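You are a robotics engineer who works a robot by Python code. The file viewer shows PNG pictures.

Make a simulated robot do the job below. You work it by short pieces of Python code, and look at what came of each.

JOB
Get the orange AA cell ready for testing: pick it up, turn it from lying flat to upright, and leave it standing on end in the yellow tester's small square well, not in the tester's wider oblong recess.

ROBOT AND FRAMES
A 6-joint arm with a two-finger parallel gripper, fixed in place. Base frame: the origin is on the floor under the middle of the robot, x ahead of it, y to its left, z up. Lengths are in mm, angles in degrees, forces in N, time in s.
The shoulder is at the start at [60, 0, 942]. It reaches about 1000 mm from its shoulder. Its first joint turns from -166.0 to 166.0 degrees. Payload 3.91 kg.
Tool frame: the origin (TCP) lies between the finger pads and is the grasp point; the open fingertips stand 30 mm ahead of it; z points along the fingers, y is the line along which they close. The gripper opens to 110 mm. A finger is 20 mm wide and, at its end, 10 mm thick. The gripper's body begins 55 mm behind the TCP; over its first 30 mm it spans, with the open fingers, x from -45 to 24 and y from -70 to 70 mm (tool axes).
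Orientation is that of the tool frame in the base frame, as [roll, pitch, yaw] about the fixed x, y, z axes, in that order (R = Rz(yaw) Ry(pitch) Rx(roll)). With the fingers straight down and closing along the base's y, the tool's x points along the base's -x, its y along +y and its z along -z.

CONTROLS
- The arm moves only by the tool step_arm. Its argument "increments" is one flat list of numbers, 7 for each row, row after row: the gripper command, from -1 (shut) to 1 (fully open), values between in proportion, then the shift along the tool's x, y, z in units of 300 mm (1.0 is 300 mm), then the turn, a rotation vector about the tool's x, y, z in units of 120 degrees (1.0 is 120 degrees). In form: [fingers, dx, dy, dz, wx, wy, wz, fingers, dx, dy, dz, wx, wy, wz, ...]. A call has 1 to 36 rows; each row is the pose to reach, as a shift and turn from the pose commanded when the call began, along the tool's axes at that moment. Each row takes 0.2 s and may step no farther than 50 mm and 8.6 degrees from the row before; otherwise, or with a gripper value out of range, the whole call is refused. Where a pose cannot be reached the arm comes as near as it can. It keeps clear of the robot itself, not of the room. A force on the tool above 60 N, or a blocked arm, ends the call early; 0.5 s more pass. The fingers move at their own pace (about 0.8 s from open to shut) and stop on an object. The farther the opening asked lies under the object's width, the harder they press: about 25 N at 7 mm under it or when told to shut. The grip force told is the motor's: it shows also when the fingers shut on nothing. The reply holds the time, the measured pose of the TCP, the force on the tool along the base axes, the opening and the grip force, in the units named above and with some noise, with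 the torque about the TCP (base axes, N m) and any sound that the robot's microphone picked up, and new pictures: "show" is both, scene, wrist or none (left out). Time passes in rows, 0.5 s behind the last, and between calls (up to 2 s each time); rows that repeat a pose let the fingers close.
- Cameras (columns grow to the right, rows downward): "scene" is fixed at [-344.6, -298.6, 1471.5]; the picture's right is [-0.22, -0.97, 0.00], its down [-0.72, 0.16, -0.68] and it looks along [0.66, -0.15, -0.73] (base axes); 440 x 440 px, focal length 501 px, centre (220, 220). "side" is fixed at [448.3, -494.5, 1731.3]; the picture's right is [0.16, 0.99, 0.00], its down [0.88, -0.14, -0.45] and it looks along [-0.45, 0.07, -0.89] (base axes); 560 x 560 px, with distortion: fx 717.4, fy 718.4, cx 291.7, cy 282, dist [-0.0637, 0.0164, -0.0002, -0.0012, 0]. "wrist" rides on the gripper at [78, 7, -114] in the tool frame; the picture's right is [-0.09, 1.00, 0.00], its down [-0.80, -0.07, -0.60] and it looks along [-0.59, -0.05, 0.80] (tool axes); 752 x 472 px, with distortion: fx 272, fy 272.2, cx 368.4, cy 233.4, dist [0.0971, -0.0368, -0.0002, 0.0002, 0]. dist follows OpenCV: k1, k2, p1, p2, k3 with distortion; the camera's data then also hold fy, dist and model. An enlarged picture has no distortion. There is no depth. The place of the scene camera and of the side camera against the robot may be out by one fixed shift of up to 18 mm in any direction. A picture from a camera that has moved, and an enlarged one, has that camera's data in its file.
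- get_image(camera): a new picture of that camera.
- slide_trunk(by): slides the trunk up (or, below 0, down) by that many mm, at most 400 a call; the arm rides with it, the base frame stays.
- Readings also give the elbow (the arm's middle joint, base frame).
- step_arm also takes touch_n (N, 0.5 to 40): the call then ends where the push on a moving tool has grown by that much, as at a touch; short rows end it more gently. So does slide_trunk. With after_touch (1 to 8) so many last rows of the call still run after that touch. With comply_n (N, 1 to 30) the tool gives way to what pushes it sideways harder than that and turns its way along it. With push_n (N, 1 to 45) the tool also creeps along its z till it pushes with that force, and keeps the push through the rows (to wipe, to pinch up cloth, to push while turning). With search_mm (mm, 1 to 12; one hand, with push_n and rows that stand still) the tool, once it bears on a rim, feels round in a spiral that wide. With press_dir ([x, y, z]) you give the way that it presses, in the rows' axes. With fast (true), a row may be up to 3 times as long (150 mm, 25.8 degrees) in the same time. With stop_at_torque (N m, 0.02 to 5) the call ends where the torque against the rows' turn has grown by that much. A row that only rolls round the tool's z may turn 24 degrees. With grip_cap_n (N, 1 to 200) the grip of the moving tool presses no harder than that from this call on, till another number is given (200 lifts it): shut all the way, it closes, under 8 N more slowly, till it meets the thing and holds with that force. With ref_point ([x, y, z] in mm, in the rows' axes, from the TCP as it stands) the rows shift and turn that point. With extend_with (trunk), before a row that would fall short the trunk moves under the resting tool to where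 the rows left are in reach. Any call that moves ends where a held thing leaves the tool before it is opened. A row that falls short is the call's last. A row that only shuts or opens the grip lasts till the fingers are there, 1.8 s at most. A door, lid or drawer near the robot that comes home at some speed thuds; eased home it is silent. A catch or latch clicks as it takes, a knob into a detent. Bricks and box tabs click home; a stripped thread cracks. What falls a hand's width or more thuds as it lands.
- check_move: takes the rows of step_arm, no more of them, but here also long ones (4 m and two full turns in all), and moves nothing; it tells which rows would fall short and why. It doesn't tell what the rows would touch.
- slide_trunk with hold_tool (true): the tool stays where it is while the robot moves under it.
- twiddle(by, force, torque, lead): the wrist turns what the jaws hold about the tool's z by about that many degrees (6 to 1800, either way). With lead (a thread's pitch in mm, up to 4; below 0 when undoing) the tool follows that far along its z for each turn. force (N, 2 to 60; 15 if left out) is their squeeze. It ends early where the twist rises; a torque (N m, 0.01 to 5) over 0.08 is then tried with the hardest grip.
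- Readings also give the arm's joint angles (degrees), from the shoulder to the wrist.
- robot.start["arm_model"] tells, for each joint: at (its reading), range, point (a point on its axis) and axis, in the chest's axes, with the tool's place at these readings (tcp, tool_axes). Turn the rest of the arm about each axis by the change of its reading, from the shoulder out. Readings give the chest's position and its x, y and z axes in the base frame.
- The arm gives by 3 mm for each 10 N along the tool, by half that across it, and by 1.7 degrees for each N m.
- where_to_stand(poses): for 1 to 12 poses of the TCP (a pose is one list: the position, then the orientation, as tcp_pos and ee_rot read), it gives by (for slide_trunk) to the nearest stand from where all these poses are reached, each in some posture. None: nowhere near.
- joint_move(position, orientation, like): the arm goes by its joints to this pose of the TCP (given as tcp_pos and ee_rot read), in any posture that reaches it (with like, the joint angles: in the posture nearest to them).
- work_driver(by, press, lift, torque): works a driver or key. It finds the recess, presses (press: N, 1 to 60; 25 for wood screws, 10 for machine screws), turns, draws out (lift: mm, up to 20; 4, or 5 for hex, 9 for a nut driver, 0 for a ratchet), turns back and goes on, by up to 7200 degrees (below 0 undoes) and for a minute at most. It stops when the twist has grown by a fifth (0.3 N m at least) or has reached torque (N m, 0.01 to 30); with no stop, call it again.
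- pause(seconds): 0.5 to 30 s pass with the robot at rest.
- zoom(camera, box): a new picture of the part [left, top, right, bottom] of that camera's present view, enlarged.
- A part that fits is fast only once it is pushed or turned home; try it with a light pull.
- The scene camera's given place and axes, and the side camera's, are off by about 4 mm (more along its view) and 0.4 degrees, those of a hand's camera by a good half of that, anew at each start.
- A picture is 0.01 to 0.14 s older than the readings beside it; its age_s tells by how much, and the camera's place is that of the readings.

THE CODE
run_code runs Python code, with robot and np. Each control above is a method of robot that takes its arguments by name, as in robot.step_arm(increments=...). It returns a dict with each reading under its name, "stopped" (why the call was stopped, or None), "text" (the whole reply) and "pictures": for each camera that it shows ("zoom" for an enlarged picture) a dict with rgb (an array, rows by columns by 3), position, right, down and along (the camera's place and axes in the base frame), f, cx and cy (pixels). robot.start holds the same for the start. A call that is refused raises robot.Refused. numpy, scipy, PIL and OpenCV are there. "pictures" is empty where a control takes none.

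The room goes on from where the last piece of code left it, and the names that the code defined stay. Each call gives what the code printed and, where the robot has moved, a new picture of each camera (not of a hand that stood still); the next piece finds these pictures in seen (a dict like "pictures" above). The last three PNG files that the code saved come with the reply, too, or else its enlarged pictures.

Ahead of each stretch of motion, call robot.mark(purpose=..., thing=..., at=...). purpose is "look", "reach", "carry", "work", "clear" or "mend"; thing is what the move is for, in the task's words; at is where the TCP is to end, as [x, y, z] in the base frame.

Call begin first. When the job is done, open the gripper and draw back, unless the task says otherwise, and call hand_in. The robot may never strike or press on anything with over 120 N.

Request:
begin()

```text
The code runs in /workdir/runs/start0.
t: 0.0
tcp_pos: [552.9, -243.1, 937.8]
ee_rot: [179.9, -0.2, 180.0]
wrist_force: [0.2, 0.0, 0.3]
ft_torque: [-0.01, 0.0, 0.02]
grip_width: 110.2
grasp_force: 0.1
joint angles: [19.3, 37.5, 0.0, 72.3, 0.0, 70.1, -19.3]
elbow: [272.5, -72.6, 1313.1]
trunk travel left (down, up): [-357.0, 183.0]
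chest position: [1.9, -0.8, 941.5]
chest axes: [[1.0, 0.0, -0.0012], [0.0, 1.0, 0.0007], [0.0012, -0.0007, 1.0]]
at 0 s; pictures: scene, wrist, side
```

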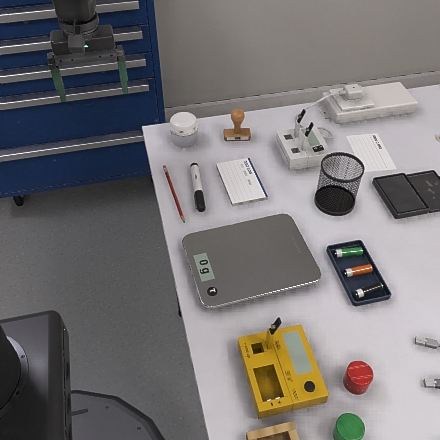

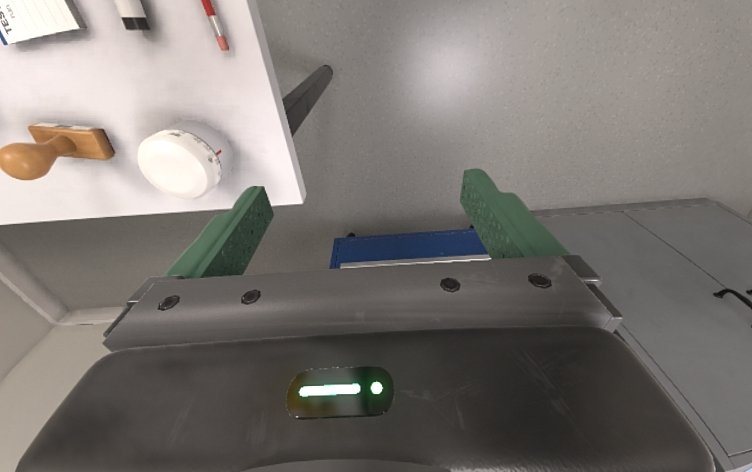

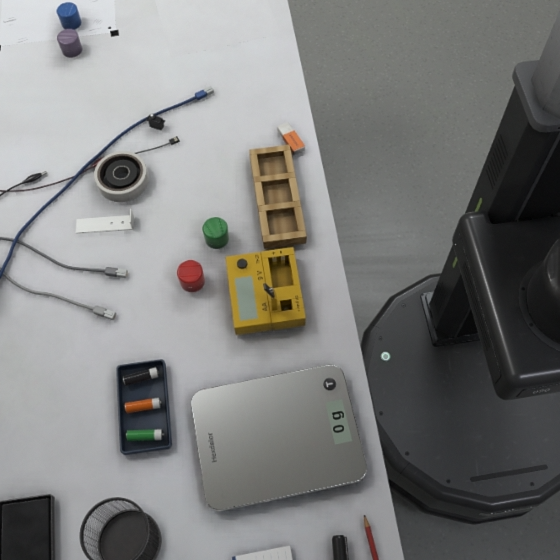

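```python
print(robot.start.keys())
print(robot.start['arm_model'])
for k,v in robot.start['pictures'].items(): print(k,{a:b for a,b in v.items() if a!='rgb'})
from PIL import Image
z1=robot.zoom(camera='side',box=[215,235,325,345])
z2=robot.zoom(camera='side',box=[95,355,195,455])
z3=robot.zoom(camera='scene',box=[225,310,335,420])
for i,z in enumerate([z1,z2,z3]):
    p=z['pictures']['zoom']; print({a:b for a,b in p.items() if a!='rgb'}, p['rgb'].shape)
    Image.fromarray(p['rgb']).save(f'z{i}.png')
```

```text
dict_keys(['stopped', 'text', 't', 'tcp_pos', 'ee_rot', 'wrist_force', 'ft_torque', 'grip_width', 'grasp_force', 'joint angles', 'elbow', 'trunk travel left (down, up)', 'chest position', 'chest axes', 'pictures', 'arm_model'])
{'at': [19.31, 37.49, 0.0, 72.35, 0.0, 70.15, -19.31], 'range': [[-164.0, 164.0], [-84.0, 118.0], [0.0, 0.0], [2.0, 152.0], [-164.0, 164.0], [-115.0, 115.0], [-172.0, 172.0]], 'point': [[59.1, 0.5, -179.8], [58.9, 0.7, 0.2], [132.8, -25.2, 102.7], [268.0, -72.5, 372.1], [354.3, -102.7, 286.1], [550.2, -240.4, 203.4], [550.3, -240.4, 133.4]], 'axis': [[0.0012, -0.0007, -1.0], [0.3306, 0.9438, -0.0003], [0.0, 0.0, 0.0], [0.3306, 0.9438, -0.0003], [0.8882, -0.3112, -0.338], [0.3306, 0.9438, -0.0003], [0.0015, -0.0008, -1.0]], 'slides': [False, False, False, False, False, False, False], 'tcp': [550.5, -240.5, -1.6], 'tool_axes': [[-1.0, 0.0, -0.0015], [0.0, 1.0, -0.0008], [0.0015, -0.0008, -1.0]]}
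scene {'position': array([-344.6, -298.6, 1471.5]), 'right': array([-0.2232, -0.9748,  0.    ]), 'down': array([-0.716 ,  0.1639, -0.6786]), 'along': array([ 0.6615, -0.1514, -0.7345]), 'f': 501.1, 'cx': 220.0, 'cy': 220.0, 'age_s': 0.085}
wrist {'position': array([ 474.4, -233.7, 1050.2]), 'right': array([8.840e-02, 9.961e-01, 9.000e-04]), 'down': array([ 0.8011, -0.0716,  0.5943]), 'along': array([ 0.592 , -0.0518, -0.8042]), 'f': 272.0, 'cx': 368.4, 'cy': 233.4, 'fy': 272.2, 'dist': array([ 0.0971, -0.0368, -0.0002,  0.0002,  0.    ]), 'model': 'radial', 'age_s': 0.083}
side {'position': array([ 448.3, -494.5, 1731.3]), 'right': array([0.1551, 0.9879, 0.    ]), 'down': array([ 0.8807, -0.1382, -0.4531]), 'along': array([-0.4477,  0.0703, -0.8914]), 'f': 717.4, 'cx': 291.7, 'cy': 282.0, 'fy': 718.4, 'dist': array([-0.0637,  0.0164, -0.0002, -0.0012,  0.    ]), 'model': 'radial', 'age_s': 0.084}
{'position': array([ 448.3, -494.5, 1731.3]), 'right': array([0.1551, 0.9879, 0.    ]), 'down': array([ 0.8807, -0.1382, -0.4531]), 'along': array([-0.4477,  0.0703, -0.8914]), 'f': 3648.8, 'cx': 390.5, 'cy': 239.0, 'age_s': 0.084} (560, 560, 3)
{'position': array([ 448.3, -494.5, 1731.3]), 'right': array([0.1551, 0.9879, 0.    ]), 'down': array([ 0.8807, -0.1382, -0.4531]), 'along': array([-0.4477,  0.0703, -0.8914]), 'f': 3965.6, 'cx': 1095.2, 'cy': -403.1, 'age_s': 0.084} (560, 560, 3)
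{'position': array([-344.6, -298.6, 1471.5]), 'right': array([-0.2232, -0.9748,  0.    ]), 'down': array([-0.716 ,  0.1639, -0.6786]), 'along': array([ 0.6615, -0.1514, -0.7345]), 'f': 2004.4, 'cx': -20.0, 'cy': -360.0, 'age_s': 0.085} (440, 440, 3)
at 0 s; pictures: z0.png, z1.png, z2.png
```

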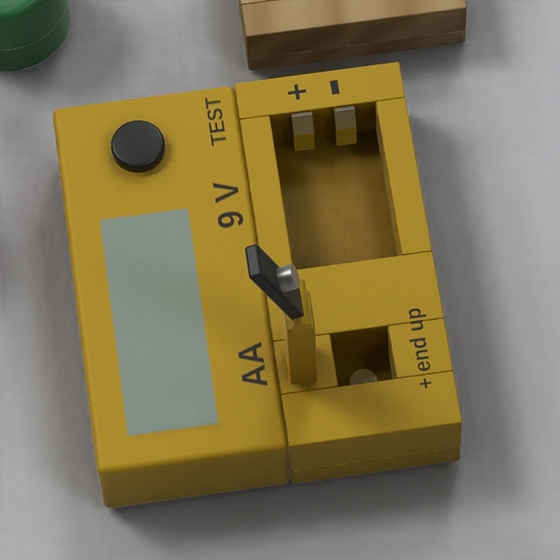

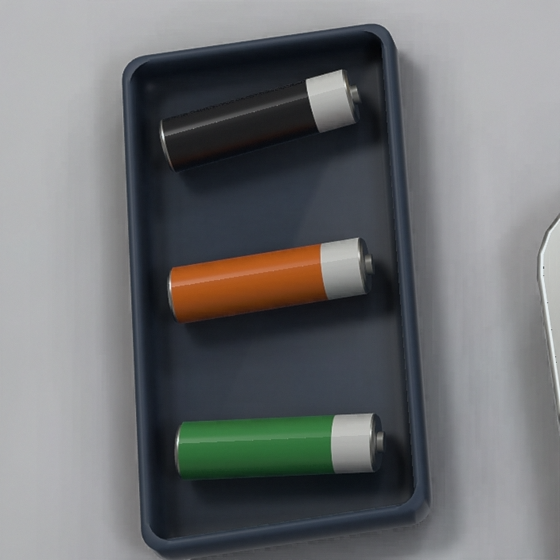

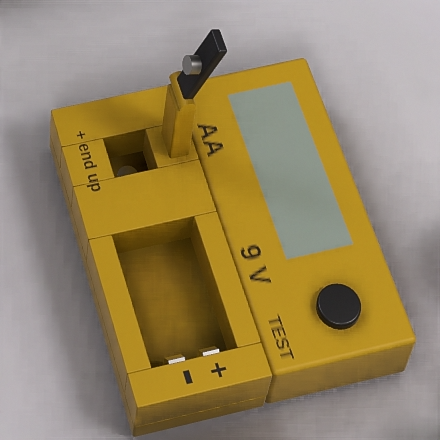

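```python
Z={}
Z['sideT']=z1['pictures']['zoom'];Z['sideC']=z2['pictures']['zoom'];Z['sceneT']=z3['pictures']['zoom']
def zz(name,cam,box,scale=2):
    p=robot.zoom(camera=cam,box=box)['pictures']['zoom']; Z[name]=p
    im=Image.fromarray(p['rgb']); im=im.resize((im.width*scale,im.height*scale),Image.BICUBIC); im.save(name+'.png')
    print(name,p['f'],p['cx'],p['cy'],p['rgb'].shape)
zz('sceneC','scene',[320,235,395,310])
zz('sceneW','scene',[230,305,305,380])
zz('sideW','side',[235,255,328,348])
```

```text
sceneC 2939.8 -586.7 -88.0 (440, 440, 3)
sceneW 2939.8 -58.7 -498.7 (440, 440, 3)
sideW 4314.9 341.1 162.6 (560, 560, 3)
at 0 s; pictures: sceneC.png, sceneW.png, sideW.png
```

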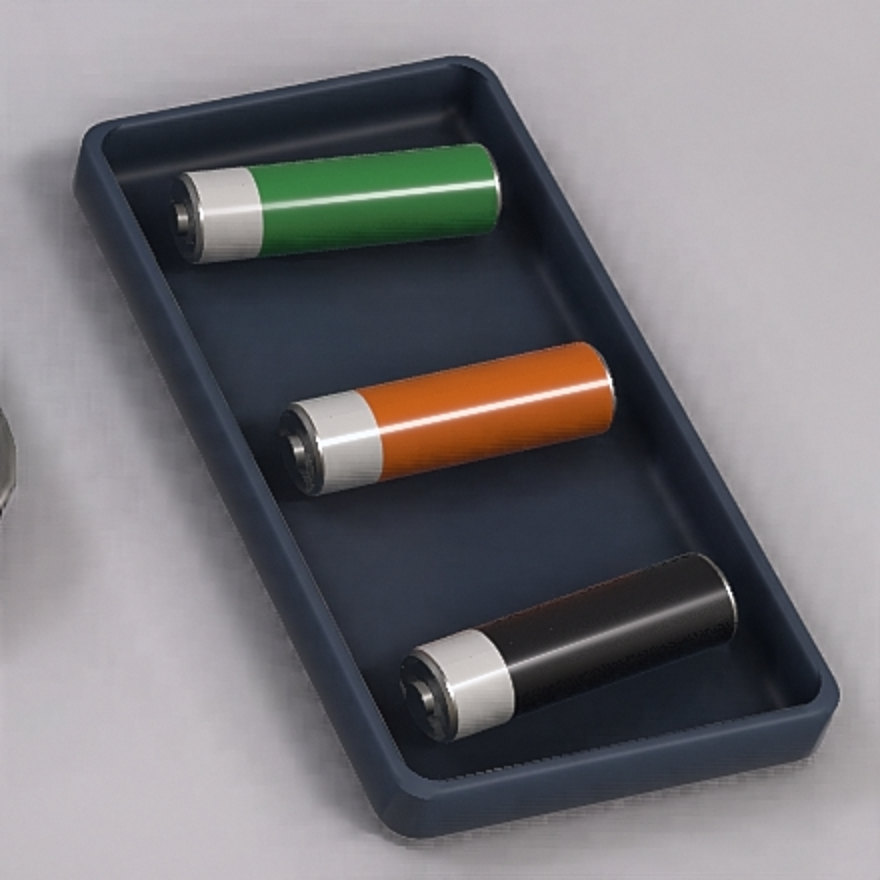

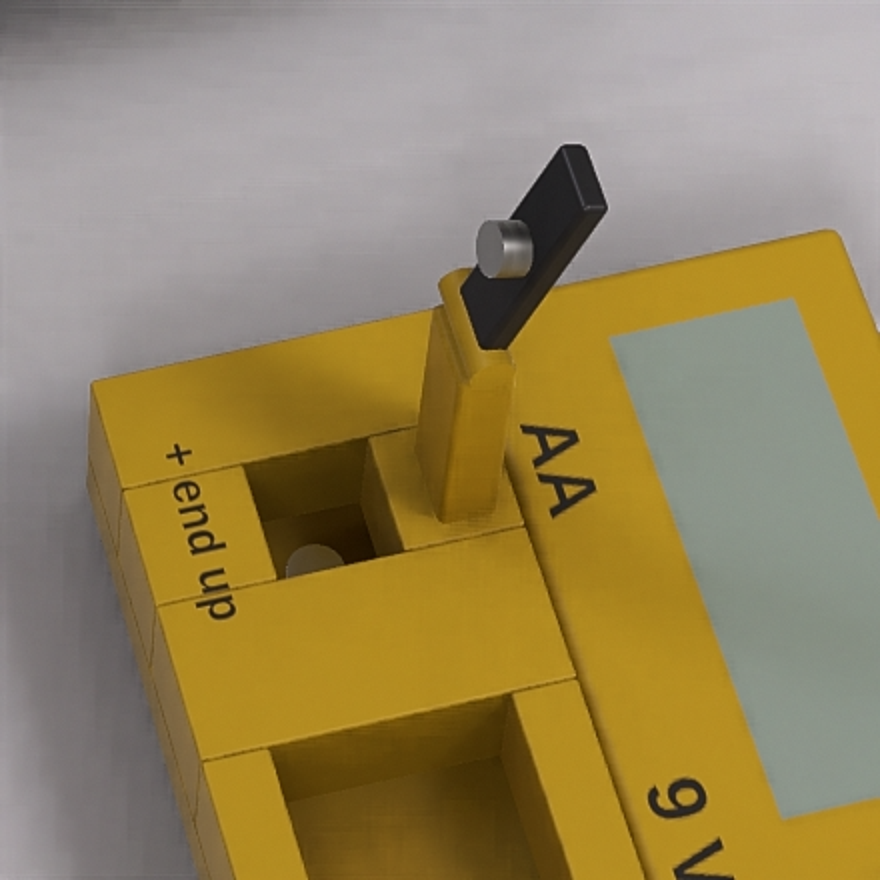

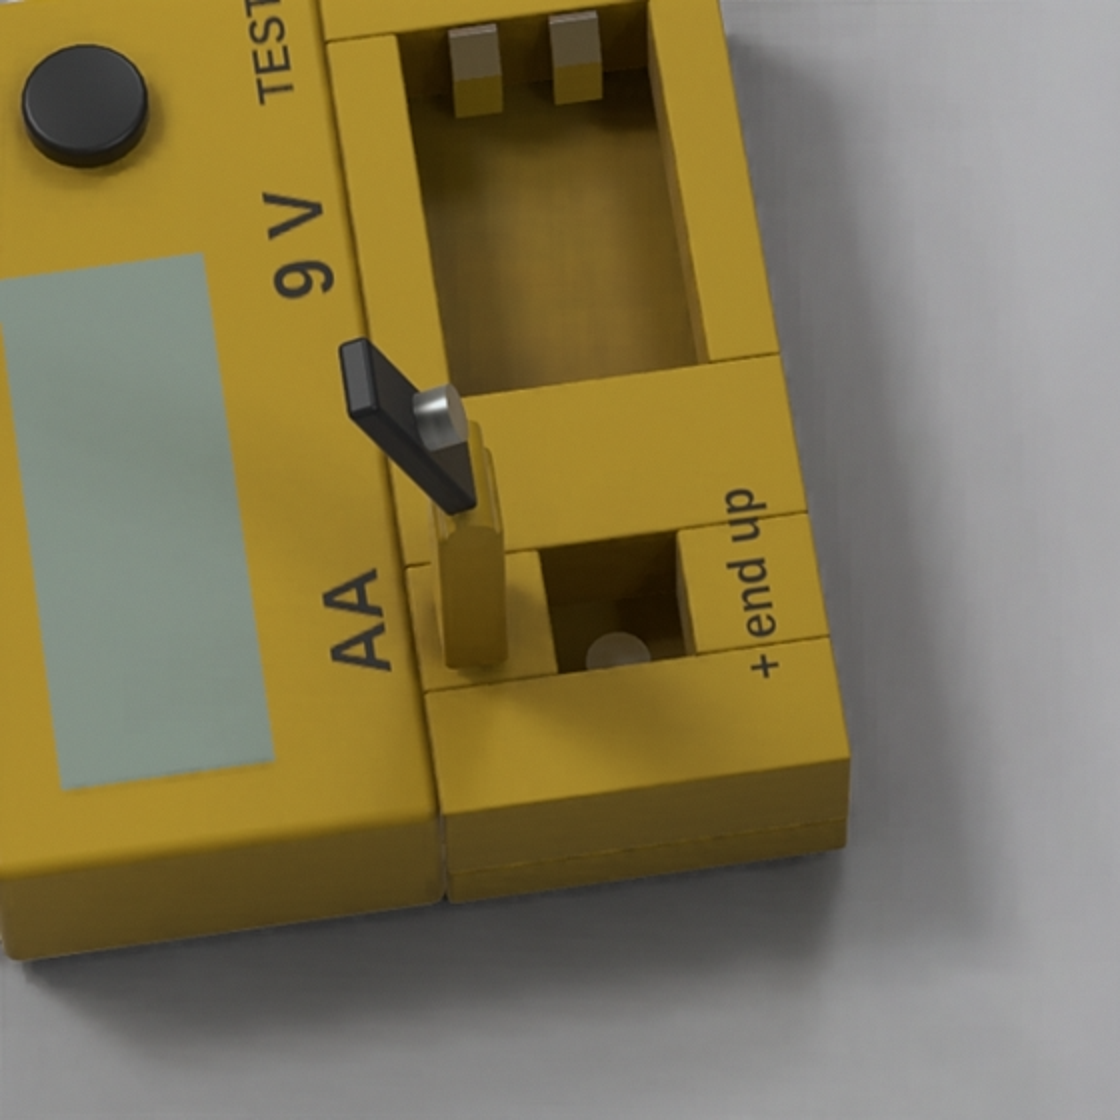

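```python
import cv2
np.set_printoptions(precision=1,suppress=True)
def ray(p,u,v,s=1):
    u=(u+0.5)/s-0.5 if s!=1 else u; v=(v+0.5)/s-0.5 if s!=1 else v
    if p.get('dist') is not None:
        K=np.array([[p['f'],0,p['cx']],[0,p.get('fy',p['f']),p['cy']],[0,0,1]])
        x,y=cv2.undistortPoints(np.array([[[u,v]]],float),K,np.array(p['dist'],float))[0,0]
    else:
        x=(u-p['cx'])/p['f'];y=(v-p['cy'])/p['f']
    d=x*np.array(p['right'])+y*np.array(p['down'])+np.array(p['along'])
    return np.array(p['position'],float),d/np.linalg.norm(d)
def tri(*rs):
    A=np.zeros((3,3));b=np.zeros(3)
    for o,d in rs:
        M=np.eye(3)-np.outer(d,d);A+=M;b+=M@o
    X=np.linalg.solve(A,b)
    e=[np.linalg.norm(np.cross(X-o,d)) for o,d in rs]
    return X,np.array(e)
def onz(r,z):
    o,d=r; return o+d*(z-o[2])/d[2]
def proj(p,X):
    d=np.array(X,float)-p['position']; x=d@p['right']/(d@p['along']);y=d@p['down']/(d@p['along'])
    if p.get('dist') is not None:
        k1,k2,p1,p2,k3=p['dist'];r=x*x+y*y;c=1+k1*r+k2*r*r+k3*r**3
        x,y=x*c+2*p1*x*y+p2*(r+2*x*x),y*c+p1*(r+2*y*y)+2*p2*x*y
    return np.array([p['cx']+p['f']*x,p['cy']+p.get('fy',p['f'])*y])
pairs={'well far-left(x+,y+)':((243,465),(696,654)),'well x+,y-':((369,437),(558,673)),'well x-,y-':((404,551),(539,548)),'well x-,y+':((277,580),(677,531)),
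'tester corner x+ y+':((91,382),(849,757)),'same bottom':((87,491),(845,848)),'lever tip x+ near':((563,146),(378,413)),'lever tip x- near':((585,212),(368,340)),
'recess x+ y+':((271,748),(709,361)),'seam':((124,490),(830,637)),'seam2':((158,607),(808,514)),'seam3':((203,762),(779,353)),'disp':((608,337),(275,760)),'disp2':((795,297),(62,789)),'disp3':((783,819),(203,253))}
P={}
for k,(a,b) in pairs.items():
    X,e=tri(ray(Z['sceneW'],*a,2),ray(Z['sideW'],*b,2));P[k]=X;print(k,X,e)
for k,(a,b) in {'orange nub':((293,450),(371,264)),'green nub':((177,218),(382,441)),'black nub':((420,698),(358,94)),'orange band top':((374,432),(324,271)),'orange - end':((600,387),(177,295))}.items():
    X,e=tri(ray(Z['sceneC'],*a,2),ray(Z['sideC'],*b,1));P[k]=X;print(k,X,e)
```

```text
well far-left(x+,y+) [  14.9 -426.8  781.2] [2. 2.]
well x+,y- [  14.9 -443.8  781.6] [2. 2.]
well x-,y- [  -1.9 -443.6  781.9] [2. 2.]
well x-,y+ [  -1.8 -426.6  781.3] [2.1 2.1]
tester corner x+ y+ [  31.2 -410.7  780.9] [1.9 1.9]
same bottom [  30.8 -410.7  752.6] [2. 2.]
lever tip x+ near [  11.3 -463.   851.2] [2. 2.]
lever tip x- near [   1.9 -462.8  851.2] [2. 2.]
recess x+ y+ [ -24.  -419.4  781.7] [2.4 2.4]
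seam [  15.1 -410.6  781. ] [2.2 2.2]
seam2 [  -1.8 -410.7  780.9] [2.3 2.3]
seam3 [ -23.8 -410.7  781.5] [2.3 2.3]
disp [  21.5 -478.8  782.4] [1.7 1.7]
disp2 [  21.4 -504.6  782.8] [1.7 1.7]
disp3 [ -47.9 -478.8  783. ] [2.1 2.1]
orange nub [ 120.2 -628.6  763.8] [0.7 0.7]
green nub [ 165.9 -628.9  763.6] [0.4 0.4]
black nub [  74.4 -628.8  764.2] [1. 1.]
orange band top [ 120.2 -640.8  764.5] [1.3 1.3]
orange - end [ 120.7 -677.6  764.2] [1.1 1.1]
at 0 s; pictures: none, as the robot has not moved
```

```python
zz('sceneG','scene',[30,0,150,120])
zz('wristL','wrist',[160,160,300,300],1)
zz('wristR','wrist',[440,150,580,290],1)
```

```text
sceneG 1837.4 696.7 806.7 (440, 440, 3)
wristL 927.9 832.4 247.0 (472, 752, 3)
wristR 929.3 -91.2 280.4 (472, 752, 3)
at 0 s; pictures: sceneG.png, wristL.png, wristR.png
```

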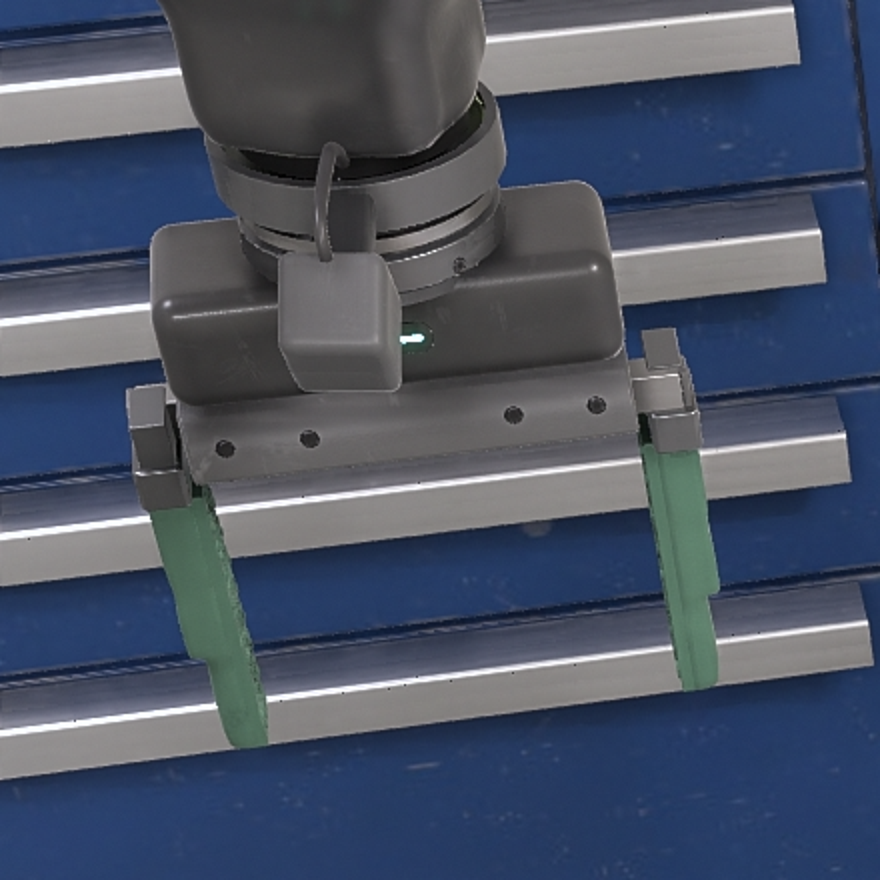

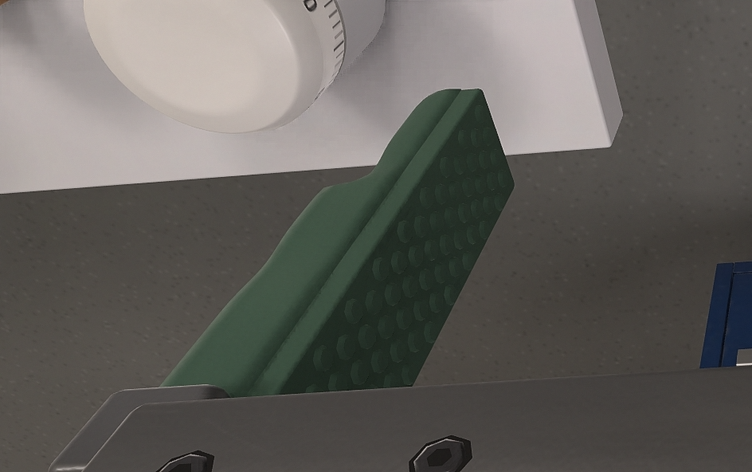

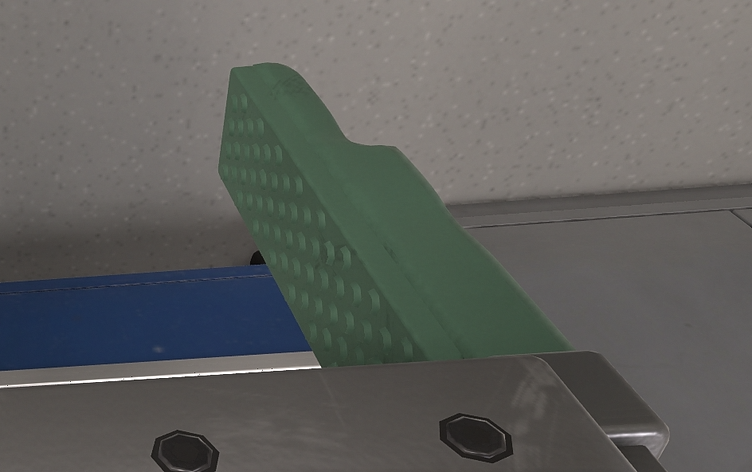

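```python
from scipy.spatial.transform import Rotation as Rot
def Rm(e): return Rot.from_euler('xyz',e,degrees=True).as_matrix()
S=robot.start
R0=Rm(S['ee_rot']);p0=np.array(S['tcp_pos'])
def totool(r,p,R): return R.T@(r[0]-p),R.T@r[1]
for nm,y,pts in [('wristL',-55,[(481,90),(514,186),(280,394),(413,385)]),('wristR',55,[(232,68),(218,171),(427,360),(321,366)])]:
    for q in pts:
        o,d=totool(ray(Z[nm],*q),p0,R0); print(nm,q,o+d*(y-o[1])/d[1])
for t in [(10,55,30),(10,65,30),(10,-55,30),(10,-65,30),(-10,55,30),(78,7,-114)]:
    print(t,(proj(Z['sceneG'],p0+R0@np.array(t))+0.5)*2-0.5)
zz('sceneK','scene',[135,100,255,220])
zz('wristK','wrist',[0,0,360,226],1)
zz('sideK','side',[290,467,383,560])
```

```text
wristL (481, 90) [ 13.1 -55.   27.3]
wristL (514, 186) [ -5.8 -55.   27.1]
wristL (280, 394) [ 13.2 -55.  -42.6]
wristL (413, 385) [ -5.8 -55.  -22.5]
wristR (232, 68) [13.9 55.  25.7]
wristR (218, 171) [-5.1 55.  26.2]
wristR (427, 360) [ 13.7  55.  -43.4]
wristR (321, 366) [ -5.2  55.  -23.3]
(10, 55, 30) [252.  737.2]
(10, 65, 30) [213.8 741.9]
(10, -55, 30) [664.8 686.2]
(10, -65, 30) [701.6 681.6]
(-10, 55, 30) [250.8 696.2]
(78, 7, -114) [328.9 337. ]
sceneK 1837.4 311.7 440.0 (440, 440, 3)
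wristK 573.8 768.6 486.0 (472, 752, 3)
sideK 4222.8 12.9 -1092.3 (560, 560, 3)
at 0 s; pictures: sceneK.png, wristK.png, sideK.png
```

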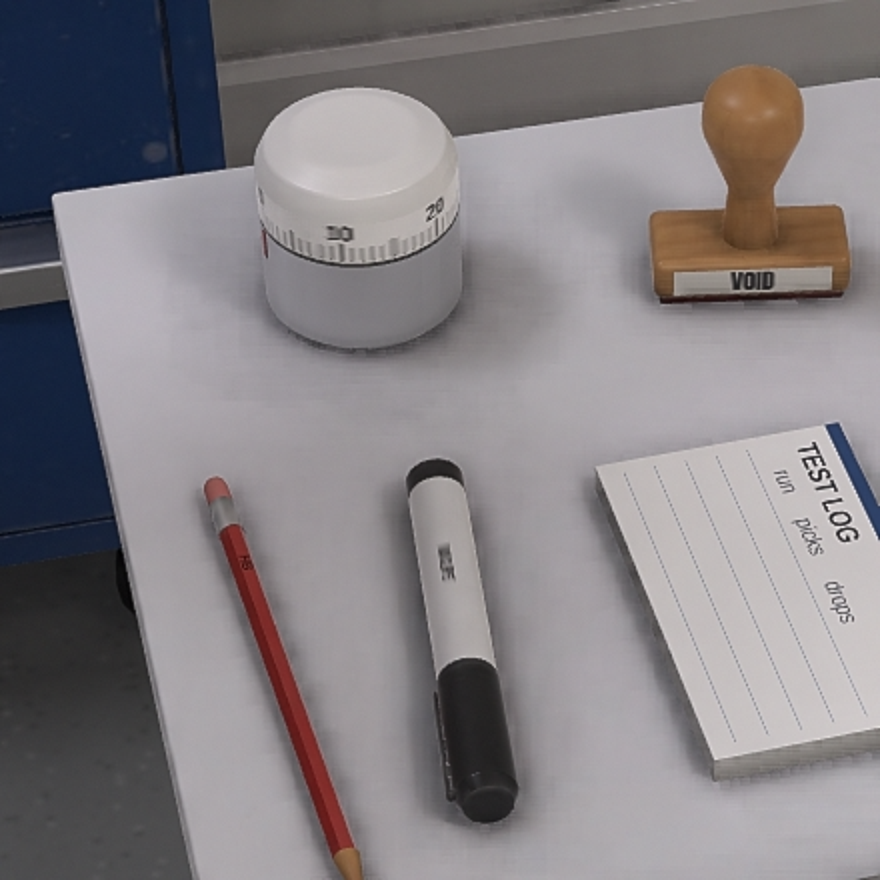

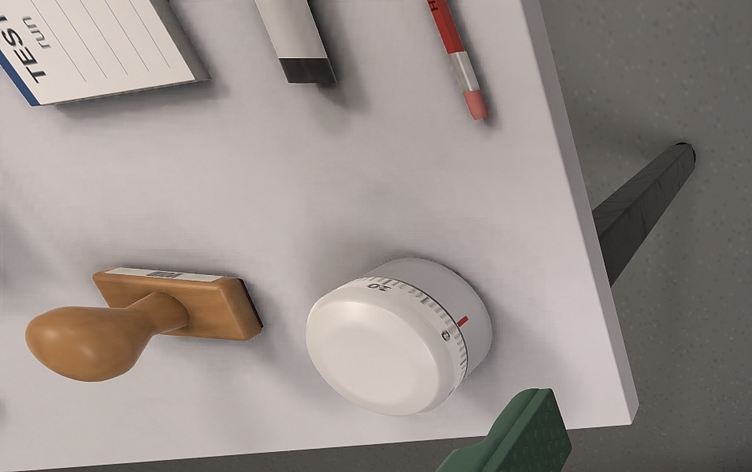

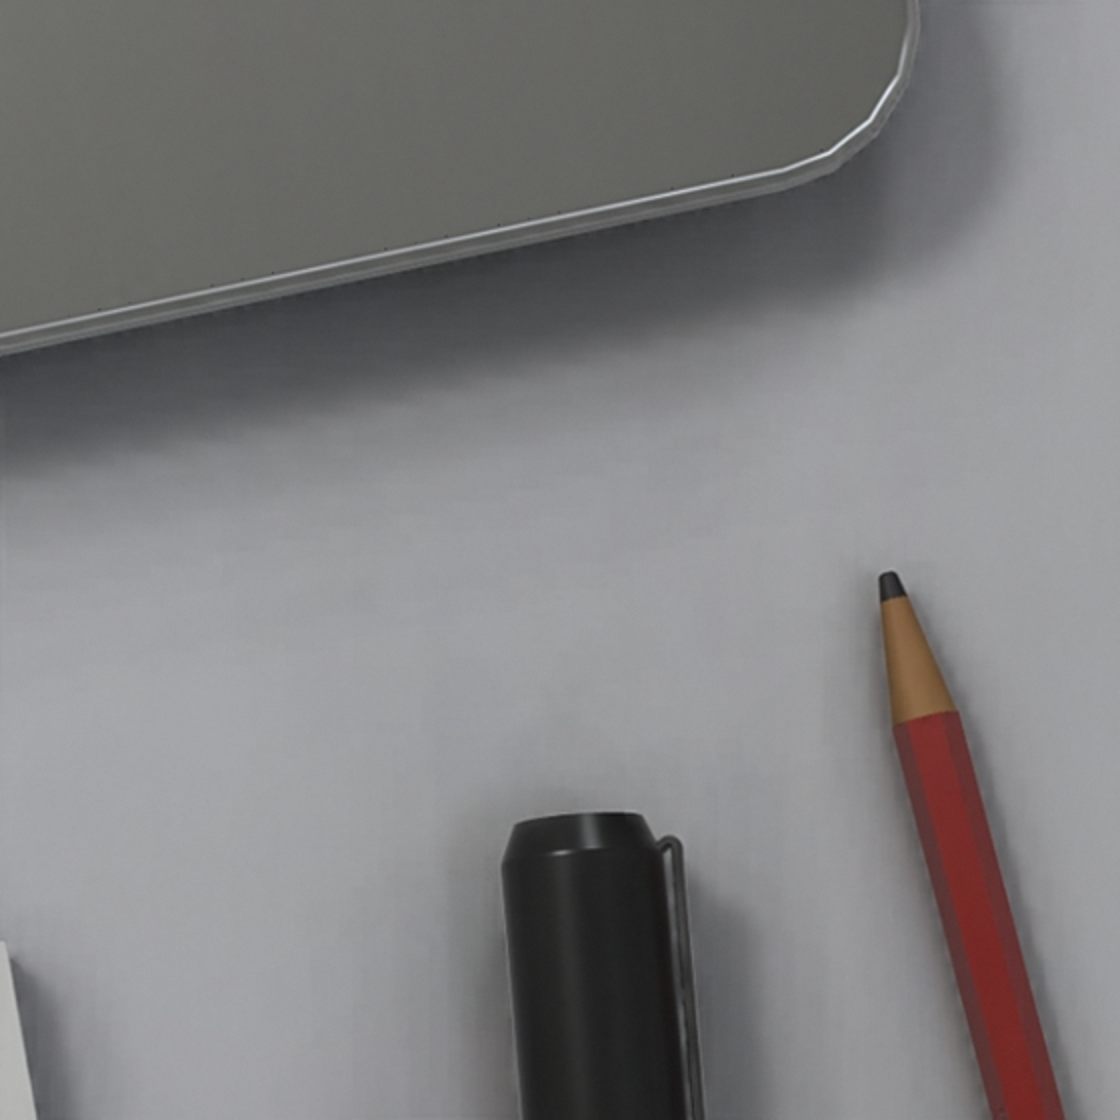

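```python
for k,(a,b) in {'table corner':((53,194),(631,423)),'eraser tip':((214,481),(480,119)),'ferrule':((229,526),(455,53)),'pad corner':((595,467),(194,80)),'pad corner2':((838,422),(32,106))}.items():
    X,e=tri(ray(Z['sceneK'],*a,2),ray(Z['wristK'],*b,1));print(k,X,e, onz(ray(Z['sceneK'],*a,2),X[2]),onz(ray(Z['wristK'],*b,1),X[2]))
sc=S['pictures']['scene'];sd=S['pictures']['side']
for k,(a,b) in {'scale T':((212,291),(330,384)),'red cap':((359,372),(190,271)),'green cap':((350,426),(215,228)),'pen cup rim':((342,166),(116,530))}.items():
    print(k,*tri(ray(sc,*a),ray(sd,*b)))
for q in [(191,392),(345,364),(368,481),(208,511)]: print('scale',onz(ray(sd,*q),770))
for q in [(289,0),(402,560)]: print('edge',onz(ray(sd,*q),752))
for k,(a,b) in {'tray x+y+ rim':((95,132),(421,507)),'tray x+ y- rim':((478,63),(151,541)),'tray x- y- rim':((828,705),(132,62)),'tray x-y+ rim':((410,789),(386,30))}.items():
    print(k,*tri(ray(Z['sceneC'],*a,2),ray(Z['sideC'],*b,1)))
# well floor
o,d=ray(Z['sceneW'],361,505,2); print('floor corner x+y-',o+d*(14.9-o[0])/d[0])
print('contact',*tri(ray(Z['sceneW'],315,570,2),ray(Z['sideW'],618,660,2)))
for q in [(443,522),(496,513),(416,453)]: print('post',onz(ray(Z['sceneW'],*q,2),781.5))
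for q in [(243,465),(369,437),(404,551),(277,580)]: print('well',onz(ray(Z['sceneW'],*q,2),781.5))
AM=S['arm_model']
def fk(q,chest=np.array([1.9,-0.8,941.5]),full=False):
    T=np.eye(4);pts=[]
    for i in range(7):
        ax=np.array(AM['axis'][i]);pt=np.array(AM['point'][i])
        pts.append(T[:3,:3]@pt+T[:3,3]+chest)
        if np.linalg.norm(ax)<.5: continue
        R=Rot.from_rotvec(ax/np.linalg.norm(ax)*np.radians(q[i]-AM['at'][i])).as_matrix()
        M=np.eye(4);M[:3,:3]=R;M[:3,3]=pt-R@pt;T=T@M
    p=T[:3,:3]@np.array(AM['tcp'])+T[:3,3]+chest;R=T[:3,:3]@np.array(AM['tool_axes']).T
    return (p,R,pts) if full else (p,R)
from scipy.optimize import least_squares
def ik(p,R,q0,chest=np.array([1.9,-0.8,941.5])):
    idx=[0,1,3,4,5,6]
    def f(x):
        q=np.zeros(7);q[idx]=x;pp,RR=fk(q,chest)
        return np.r_[pp-p,300*Rot.from_matrix(RR@R.T).as_rotvec()]
    r=least_squares(f,np.array(q0,float)[idx]);q=np.zeros(7);q[idx]=r.x;return q,r.cost
def toolR(tilt,az,camup):
    # fingers point toward azimuth az, leaning 'tilt' from straight down
    h=np.array([np.cos(np.radians(az)),np.sin(np.radians(az)),0]);t=np.radians(tilt)
    z=h*np.sin(t)+np.array([0,0,-np.cos(t)]);x=h*np.cos(t)+np.array([0,0,np.sin(t)])
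    if not camup:x=-x
    return np.c_[x,np.cross(z,x),z]
for t in (30,35,45):
    R=toolR(t,-90,False);p=np.array([121,-642,763])-30*R[:,2]
    q,c=ik(p,R,[85,40,0,90,0,20,0]);print('grasp',t,q,c,'cam',p+R@np.array([78,7,-114]))
    for az in (-130,-110,-90,-70,-50):
        R=toolR(90-t,az,True);p=np.array([7,-432,795])-25*R[:,2]
        q,c=ik(p,R,[100,10,0,135,0,-20,170]);print('  place',az,q,round(c,2))
```

```text
table corner [ 643.5 -333.8  747. ] [1.5 1.5] [ 644.8 -335.1  747. ] [ 642.8 -332.3  747. ]
eraser tip [ 483.7 -362.5  754.2] [2. 2.] [ 485.1 -364.3  754.2] [ 483.2 -360.4  754.2]
ferrule [ 460.7 -363.3  756.1] [2.3 2.3] [ 462.2 -365.4  756.1] [ 460.1 -360.9  756.1]
pad corner [ 459.8 -473.1  758.5] [1.4 1.4] [ 461.2 -474.3  758.5] [ 459.3 -471.4  758.5]
pad corner2 [ 462.4 -547.8  759. ] [1.8 1.8] [ 464.4 -549.3  759. ] [ 461.8 -545.4  759. ]
scale T [ 131.9 -392.1  769.9] [1.7 1.7]
red cap [ -66.9 -567.6  789.1] [1. 1.]
green cap [-135.8 -523.7  788.7] [1.9 1.9]
pen cup rim [ 298.4 -680.8  850.1] [0.3 0.3]
scale [ 113.9 -584.4  770. ]
scale [ 106.4 -364.   770. ]
scale [ 272.9 -364.5  770. ]
scale [ 278.5 -578.   770. ]
edge [-648.4 -327.4  752. ]
edge [ 376.1 -338.7  752. ]
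tray x+y+ rim [ 183.9 -621.2  765.1] [1.2 1.2]
tray x+ y- rim [ 182.7 -685.7  766.3] [0.2 0.2]
tray x- y- rim [  58.2 -684.5  767.4] [0.3 0.3]
tray x-y+ rim [  59.  -620.1  766.5] [1. 1.]
floor corner x+y- [  14.9 -446.   762.7]
contact [   6.7 -435.2  764.7] [1.9 1.9]
post [   0.7 -451.7  781.5]
post [   0.4 -458.7  781.5]
post [  10.9 -451.1  781.5]
well [  14.3 -428.7  781.5]
well [  14.5 -445.8  781.5]
well [  -2.1 -445.7  781.5]
well [  -2.4 -428.7  781.5]
grasp 30 [ 77.3  51.1   0.   88.1 -29.4  13.1  39.8] 8.268122291242489e-20 cam [ 128.  -502.5  848.7]
  place -130 [ 71.2  44.    0.  114.8  72.3 -51.1 156.5] 0.0
  place -110 [ 74.8  45.3   0.  125.2  39.1 -52.4 173. ] 0.0
  place -90 [ 87.2  47.3   0.  132.6   2.8 -59.8 179.9] 0.0
  place -70 [105.3  47.3   0.  132.9 -35.2 -60.2 179.8] 0.0
  place -50 [119.8  47.9   0.  126.5 -73.  -58.1 186.1] 0.0
grasp 35 [  86.8   51.2    0.    95.  -119.6    2.1  122.1] 3.458854222842881e-20 cam [ 128.  -495.5  836.2]
  place -130 [ 73.9  40.7   0.  113.9  76.4 -44.5 149.2] 0.0
  place -110 [ 76.6  41.1   0.  123.6  41.7 -42.8 167.5] 0.0
  place -90 [ 87.4  43.    0.  131.1   2.9 -49.  179.5] 0.0
  place -70 [104.1  43.8   0.  132.  -35.8 -51.5 182.9] 0.0
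  place -50 [118.4  45.1   0.  126.2 -74.4 -52.1 190.2] 0.0
grasp 45 [  85.7   49.7    0.    84.1  112.2   -3.3 -109.3] 5.230797553772427e-26 cam [ 128.  -485.   809.7]
  place -130 [ 80.8  35.4   0.  111.   90.7 -32.4 128.5] 0.0
  place -110 [ 82.1  34.4   0.  118.   55.8 -23.7 147.1] 0.0
  place -90 [ 87.6  36.3   0.  126.9   3.7 -28.2 178.4] 0.0
  place -70 [101.9  38.1   0.  129.5 -40.6 -34.9 191.3] 0.0
  place -50 [115.6  40.3   0.  125.  -81.  -40.6 200.8] 0.0
at 0 s; pictures: none, as the robot has not moved
```

```python
from scipy.spatial.transform import Slerp
CMD={'p':p0.copy(),'R':Rm([180,0,180]),'w':110.0}
def g(w): return float(np.clip(w/55-1,-1,1))
def rows(poses):
    out=[]
    for p,R,w in poses:
        out+=[g(w),*(CMD['R'].T@(p-CMD['p'])/300),*(Rot.from_matrix(CMD['R'].T@R).as_rotvec(degrees=True)/120)]
    return [float(v) for v in out]
def ease(n): return (1-np.cos(np.pi*np.arange(1,n+1)/n))/2
def line(p,R,w,n,via=None,w0=None):
    sl=Slerp([0,1],Rot.from_matrix([CMD['R'],R]));w0=CMD['w'] if w0 is None else w0
    via=(CMD['p']+p)/2 if via is None else np.array(via,float)
    return [((1-s)**2*CMD['p']+2*s*(1-s)*via+s*s*p,sl(s).as_matrix(),w0+(w-w0)*s) for s in ease(n)]
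def steps(poses):
    a=[(CMD['p'],CMD['R'],0)]+poses
    return max(np.linalg.norm(a[i+1][0]-a[i][0]) for i in range(len(poses))),max(np.degrees(Rot.from_matrix(a[i][1].T@a[i+1][1]).magnitude()) for i in range(len(poses)))
def go(poses,**kw):
    global last
    last=robot.step_arm(increments=rows(poses),**kw)
    if not last['stopped']: CMD['p'],CMD['R'],CMD['w']=poses[-1][0].copy(),poses[-1][1].copy(),poses[-1][2]
    print(last['text']);print('cmd',CMD['p'],Rot.from_matrix(CMD['R']).as_euler('xyz',degrees=True))
    return last
Rg=toolR(30,-89.5,False)
tip=np.array([120.5,-642,761.5]);pg=tip-30*Rg[:,2]
pre=pg+np.array([0,15,55])
path=line(pre,Rg,36,22,via=[230,-500,960])
print(steps(path));q=np.array(S['joint angles'])
for p,R,w in path[1::2]+[(pg,Rg,0)]:
    q,c=ik(p,R,q);print(p,q)
print(robot.check_move(increments=rows(path+[(pg,Rg,36)]))['text'])
```

```text
(np.float64(44.084560180685244), np.float64(6.6442199734885365))
[ 539.9 -253.4  938.6] [ 20.9  36.7   0.   74.   -0.3  68.8 -19. ]
[ 503.  -283.   940.4] [ 25.1  33.8   0.   78.6  -1.1  65.3 -17.7]
[ 447.8 -327.5  941.3] [ 32.1  30.5   0.   84.1  -2.3  60.1 -15.9]
[ 382.4 -380.9  938.8] [ 41.2  28.3   0.   88.5  -3.3  54.1 -13.9]
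[ 315.2 -436.8  931.1] [ 51.2  28.2   0.   90.9  -4.1  47.4 -11.2]
[ 253.6 -489.3  917.6] [60.2 30.3  0.  91.3 -4.8 40.4 -6.8]
[ 202.7 -534.1  899.2] [67.1 33.8  0.  90.6 -6.2 33.7 -0.1]
[ 164.6 -569.   878.9] [71.8 37.6  0.  89.6 -9.1 27.8  8.9]
[ 139.1 -593.3  860.3] [ 74.6  41.1   0.   89.  -13.7  23.   18.8]
[ 124.9 -607.4  847.2] [ 76.1  43.4   0.   88.7 -18.3  19.9  27.2]
[ 120.4 -612.   842.5] [ 76.6  44.2   0.   88.7 -20.4  18.9  30.5]
[ 120.4 -627.   787.5] [ 77.4  51.3   0.   88.  -28.4  12.8  38.3]
every row is in reach
at 0 s; pictures: scene, wrist, side
```

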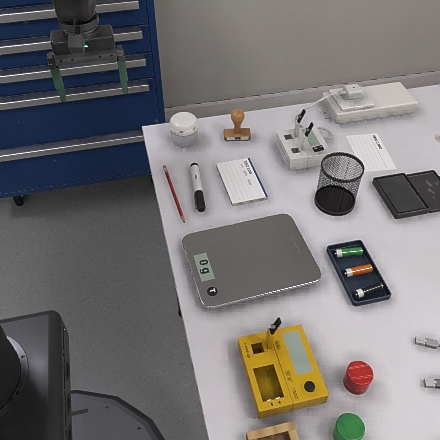

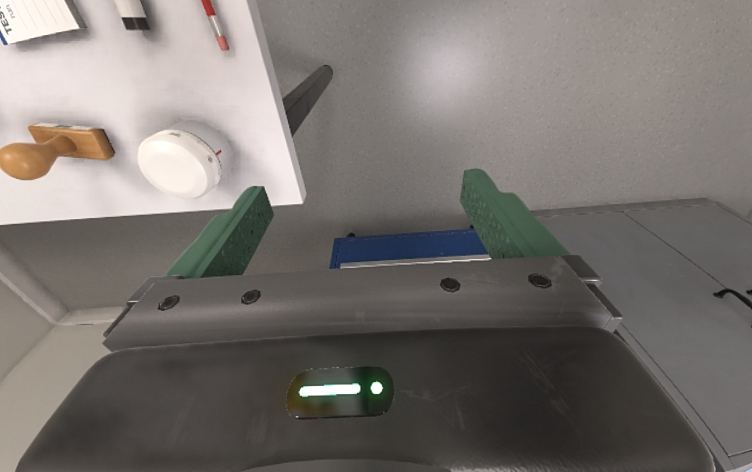

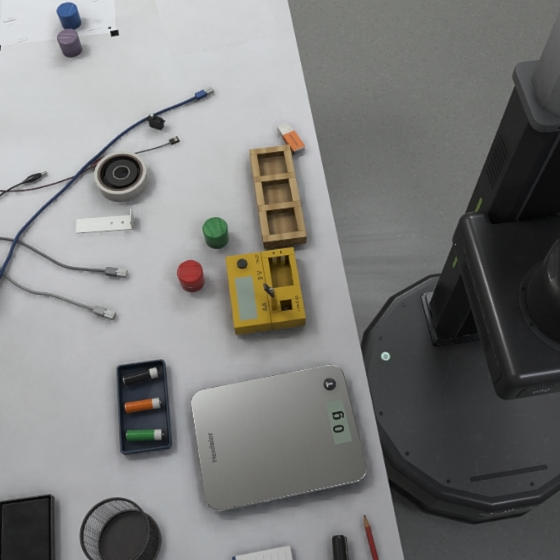

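```python
robot.mark(purpose='reach',thing='orange AA cell',at=[float(v) for v in pg])
go(path)
zz('w1','wrist',[260,70,480,240],1)
zz('sc1','scene',[300,200,400,300])
zz('sd1','side',[85,335,205,455])
```

```text
t: 5.4
tcp_pos: [119.4, -609.7, 842.9]
ee_rot: [-179.8, 29.7, 90.6]
wrist_force: [-0.4, -0.5, 0.7]
ft_torque: [-0.01, 0.0, 0.03]
grip_width: 37.9
grasp_force: 0.1
joint angles: [76.5, 43.7, 0.0, 89.3, -20.7, 18.9, 30.9]
elbow: [122.2, -255.0, 1287.7]
joints allow a turn about the tool's z of: [140.0, -200.0]
trunk travel left (down, up): [-357.0, 183.0]
chest position: [-0.8, -1.7, 940.5]
chest axes: [[1.0, 0.0, 0.0002], [0.0, 1.0, 0.0018], [-0.0002, -0.0018, 1.0]]
cmd [ 120.4 -612.   842.5] [180.   30.   90.5]
w1 776.1 371.6 452.5 (472, 752, 3)
sc1 2204.9 -352.0 88.0 (440, 440, 3)
sd1 3306.0 959.7 -243.7 (560, 560, 3)
at 5 s; pictures: scene, wrist, side, w1.png, sc1.png, sd1.png
```

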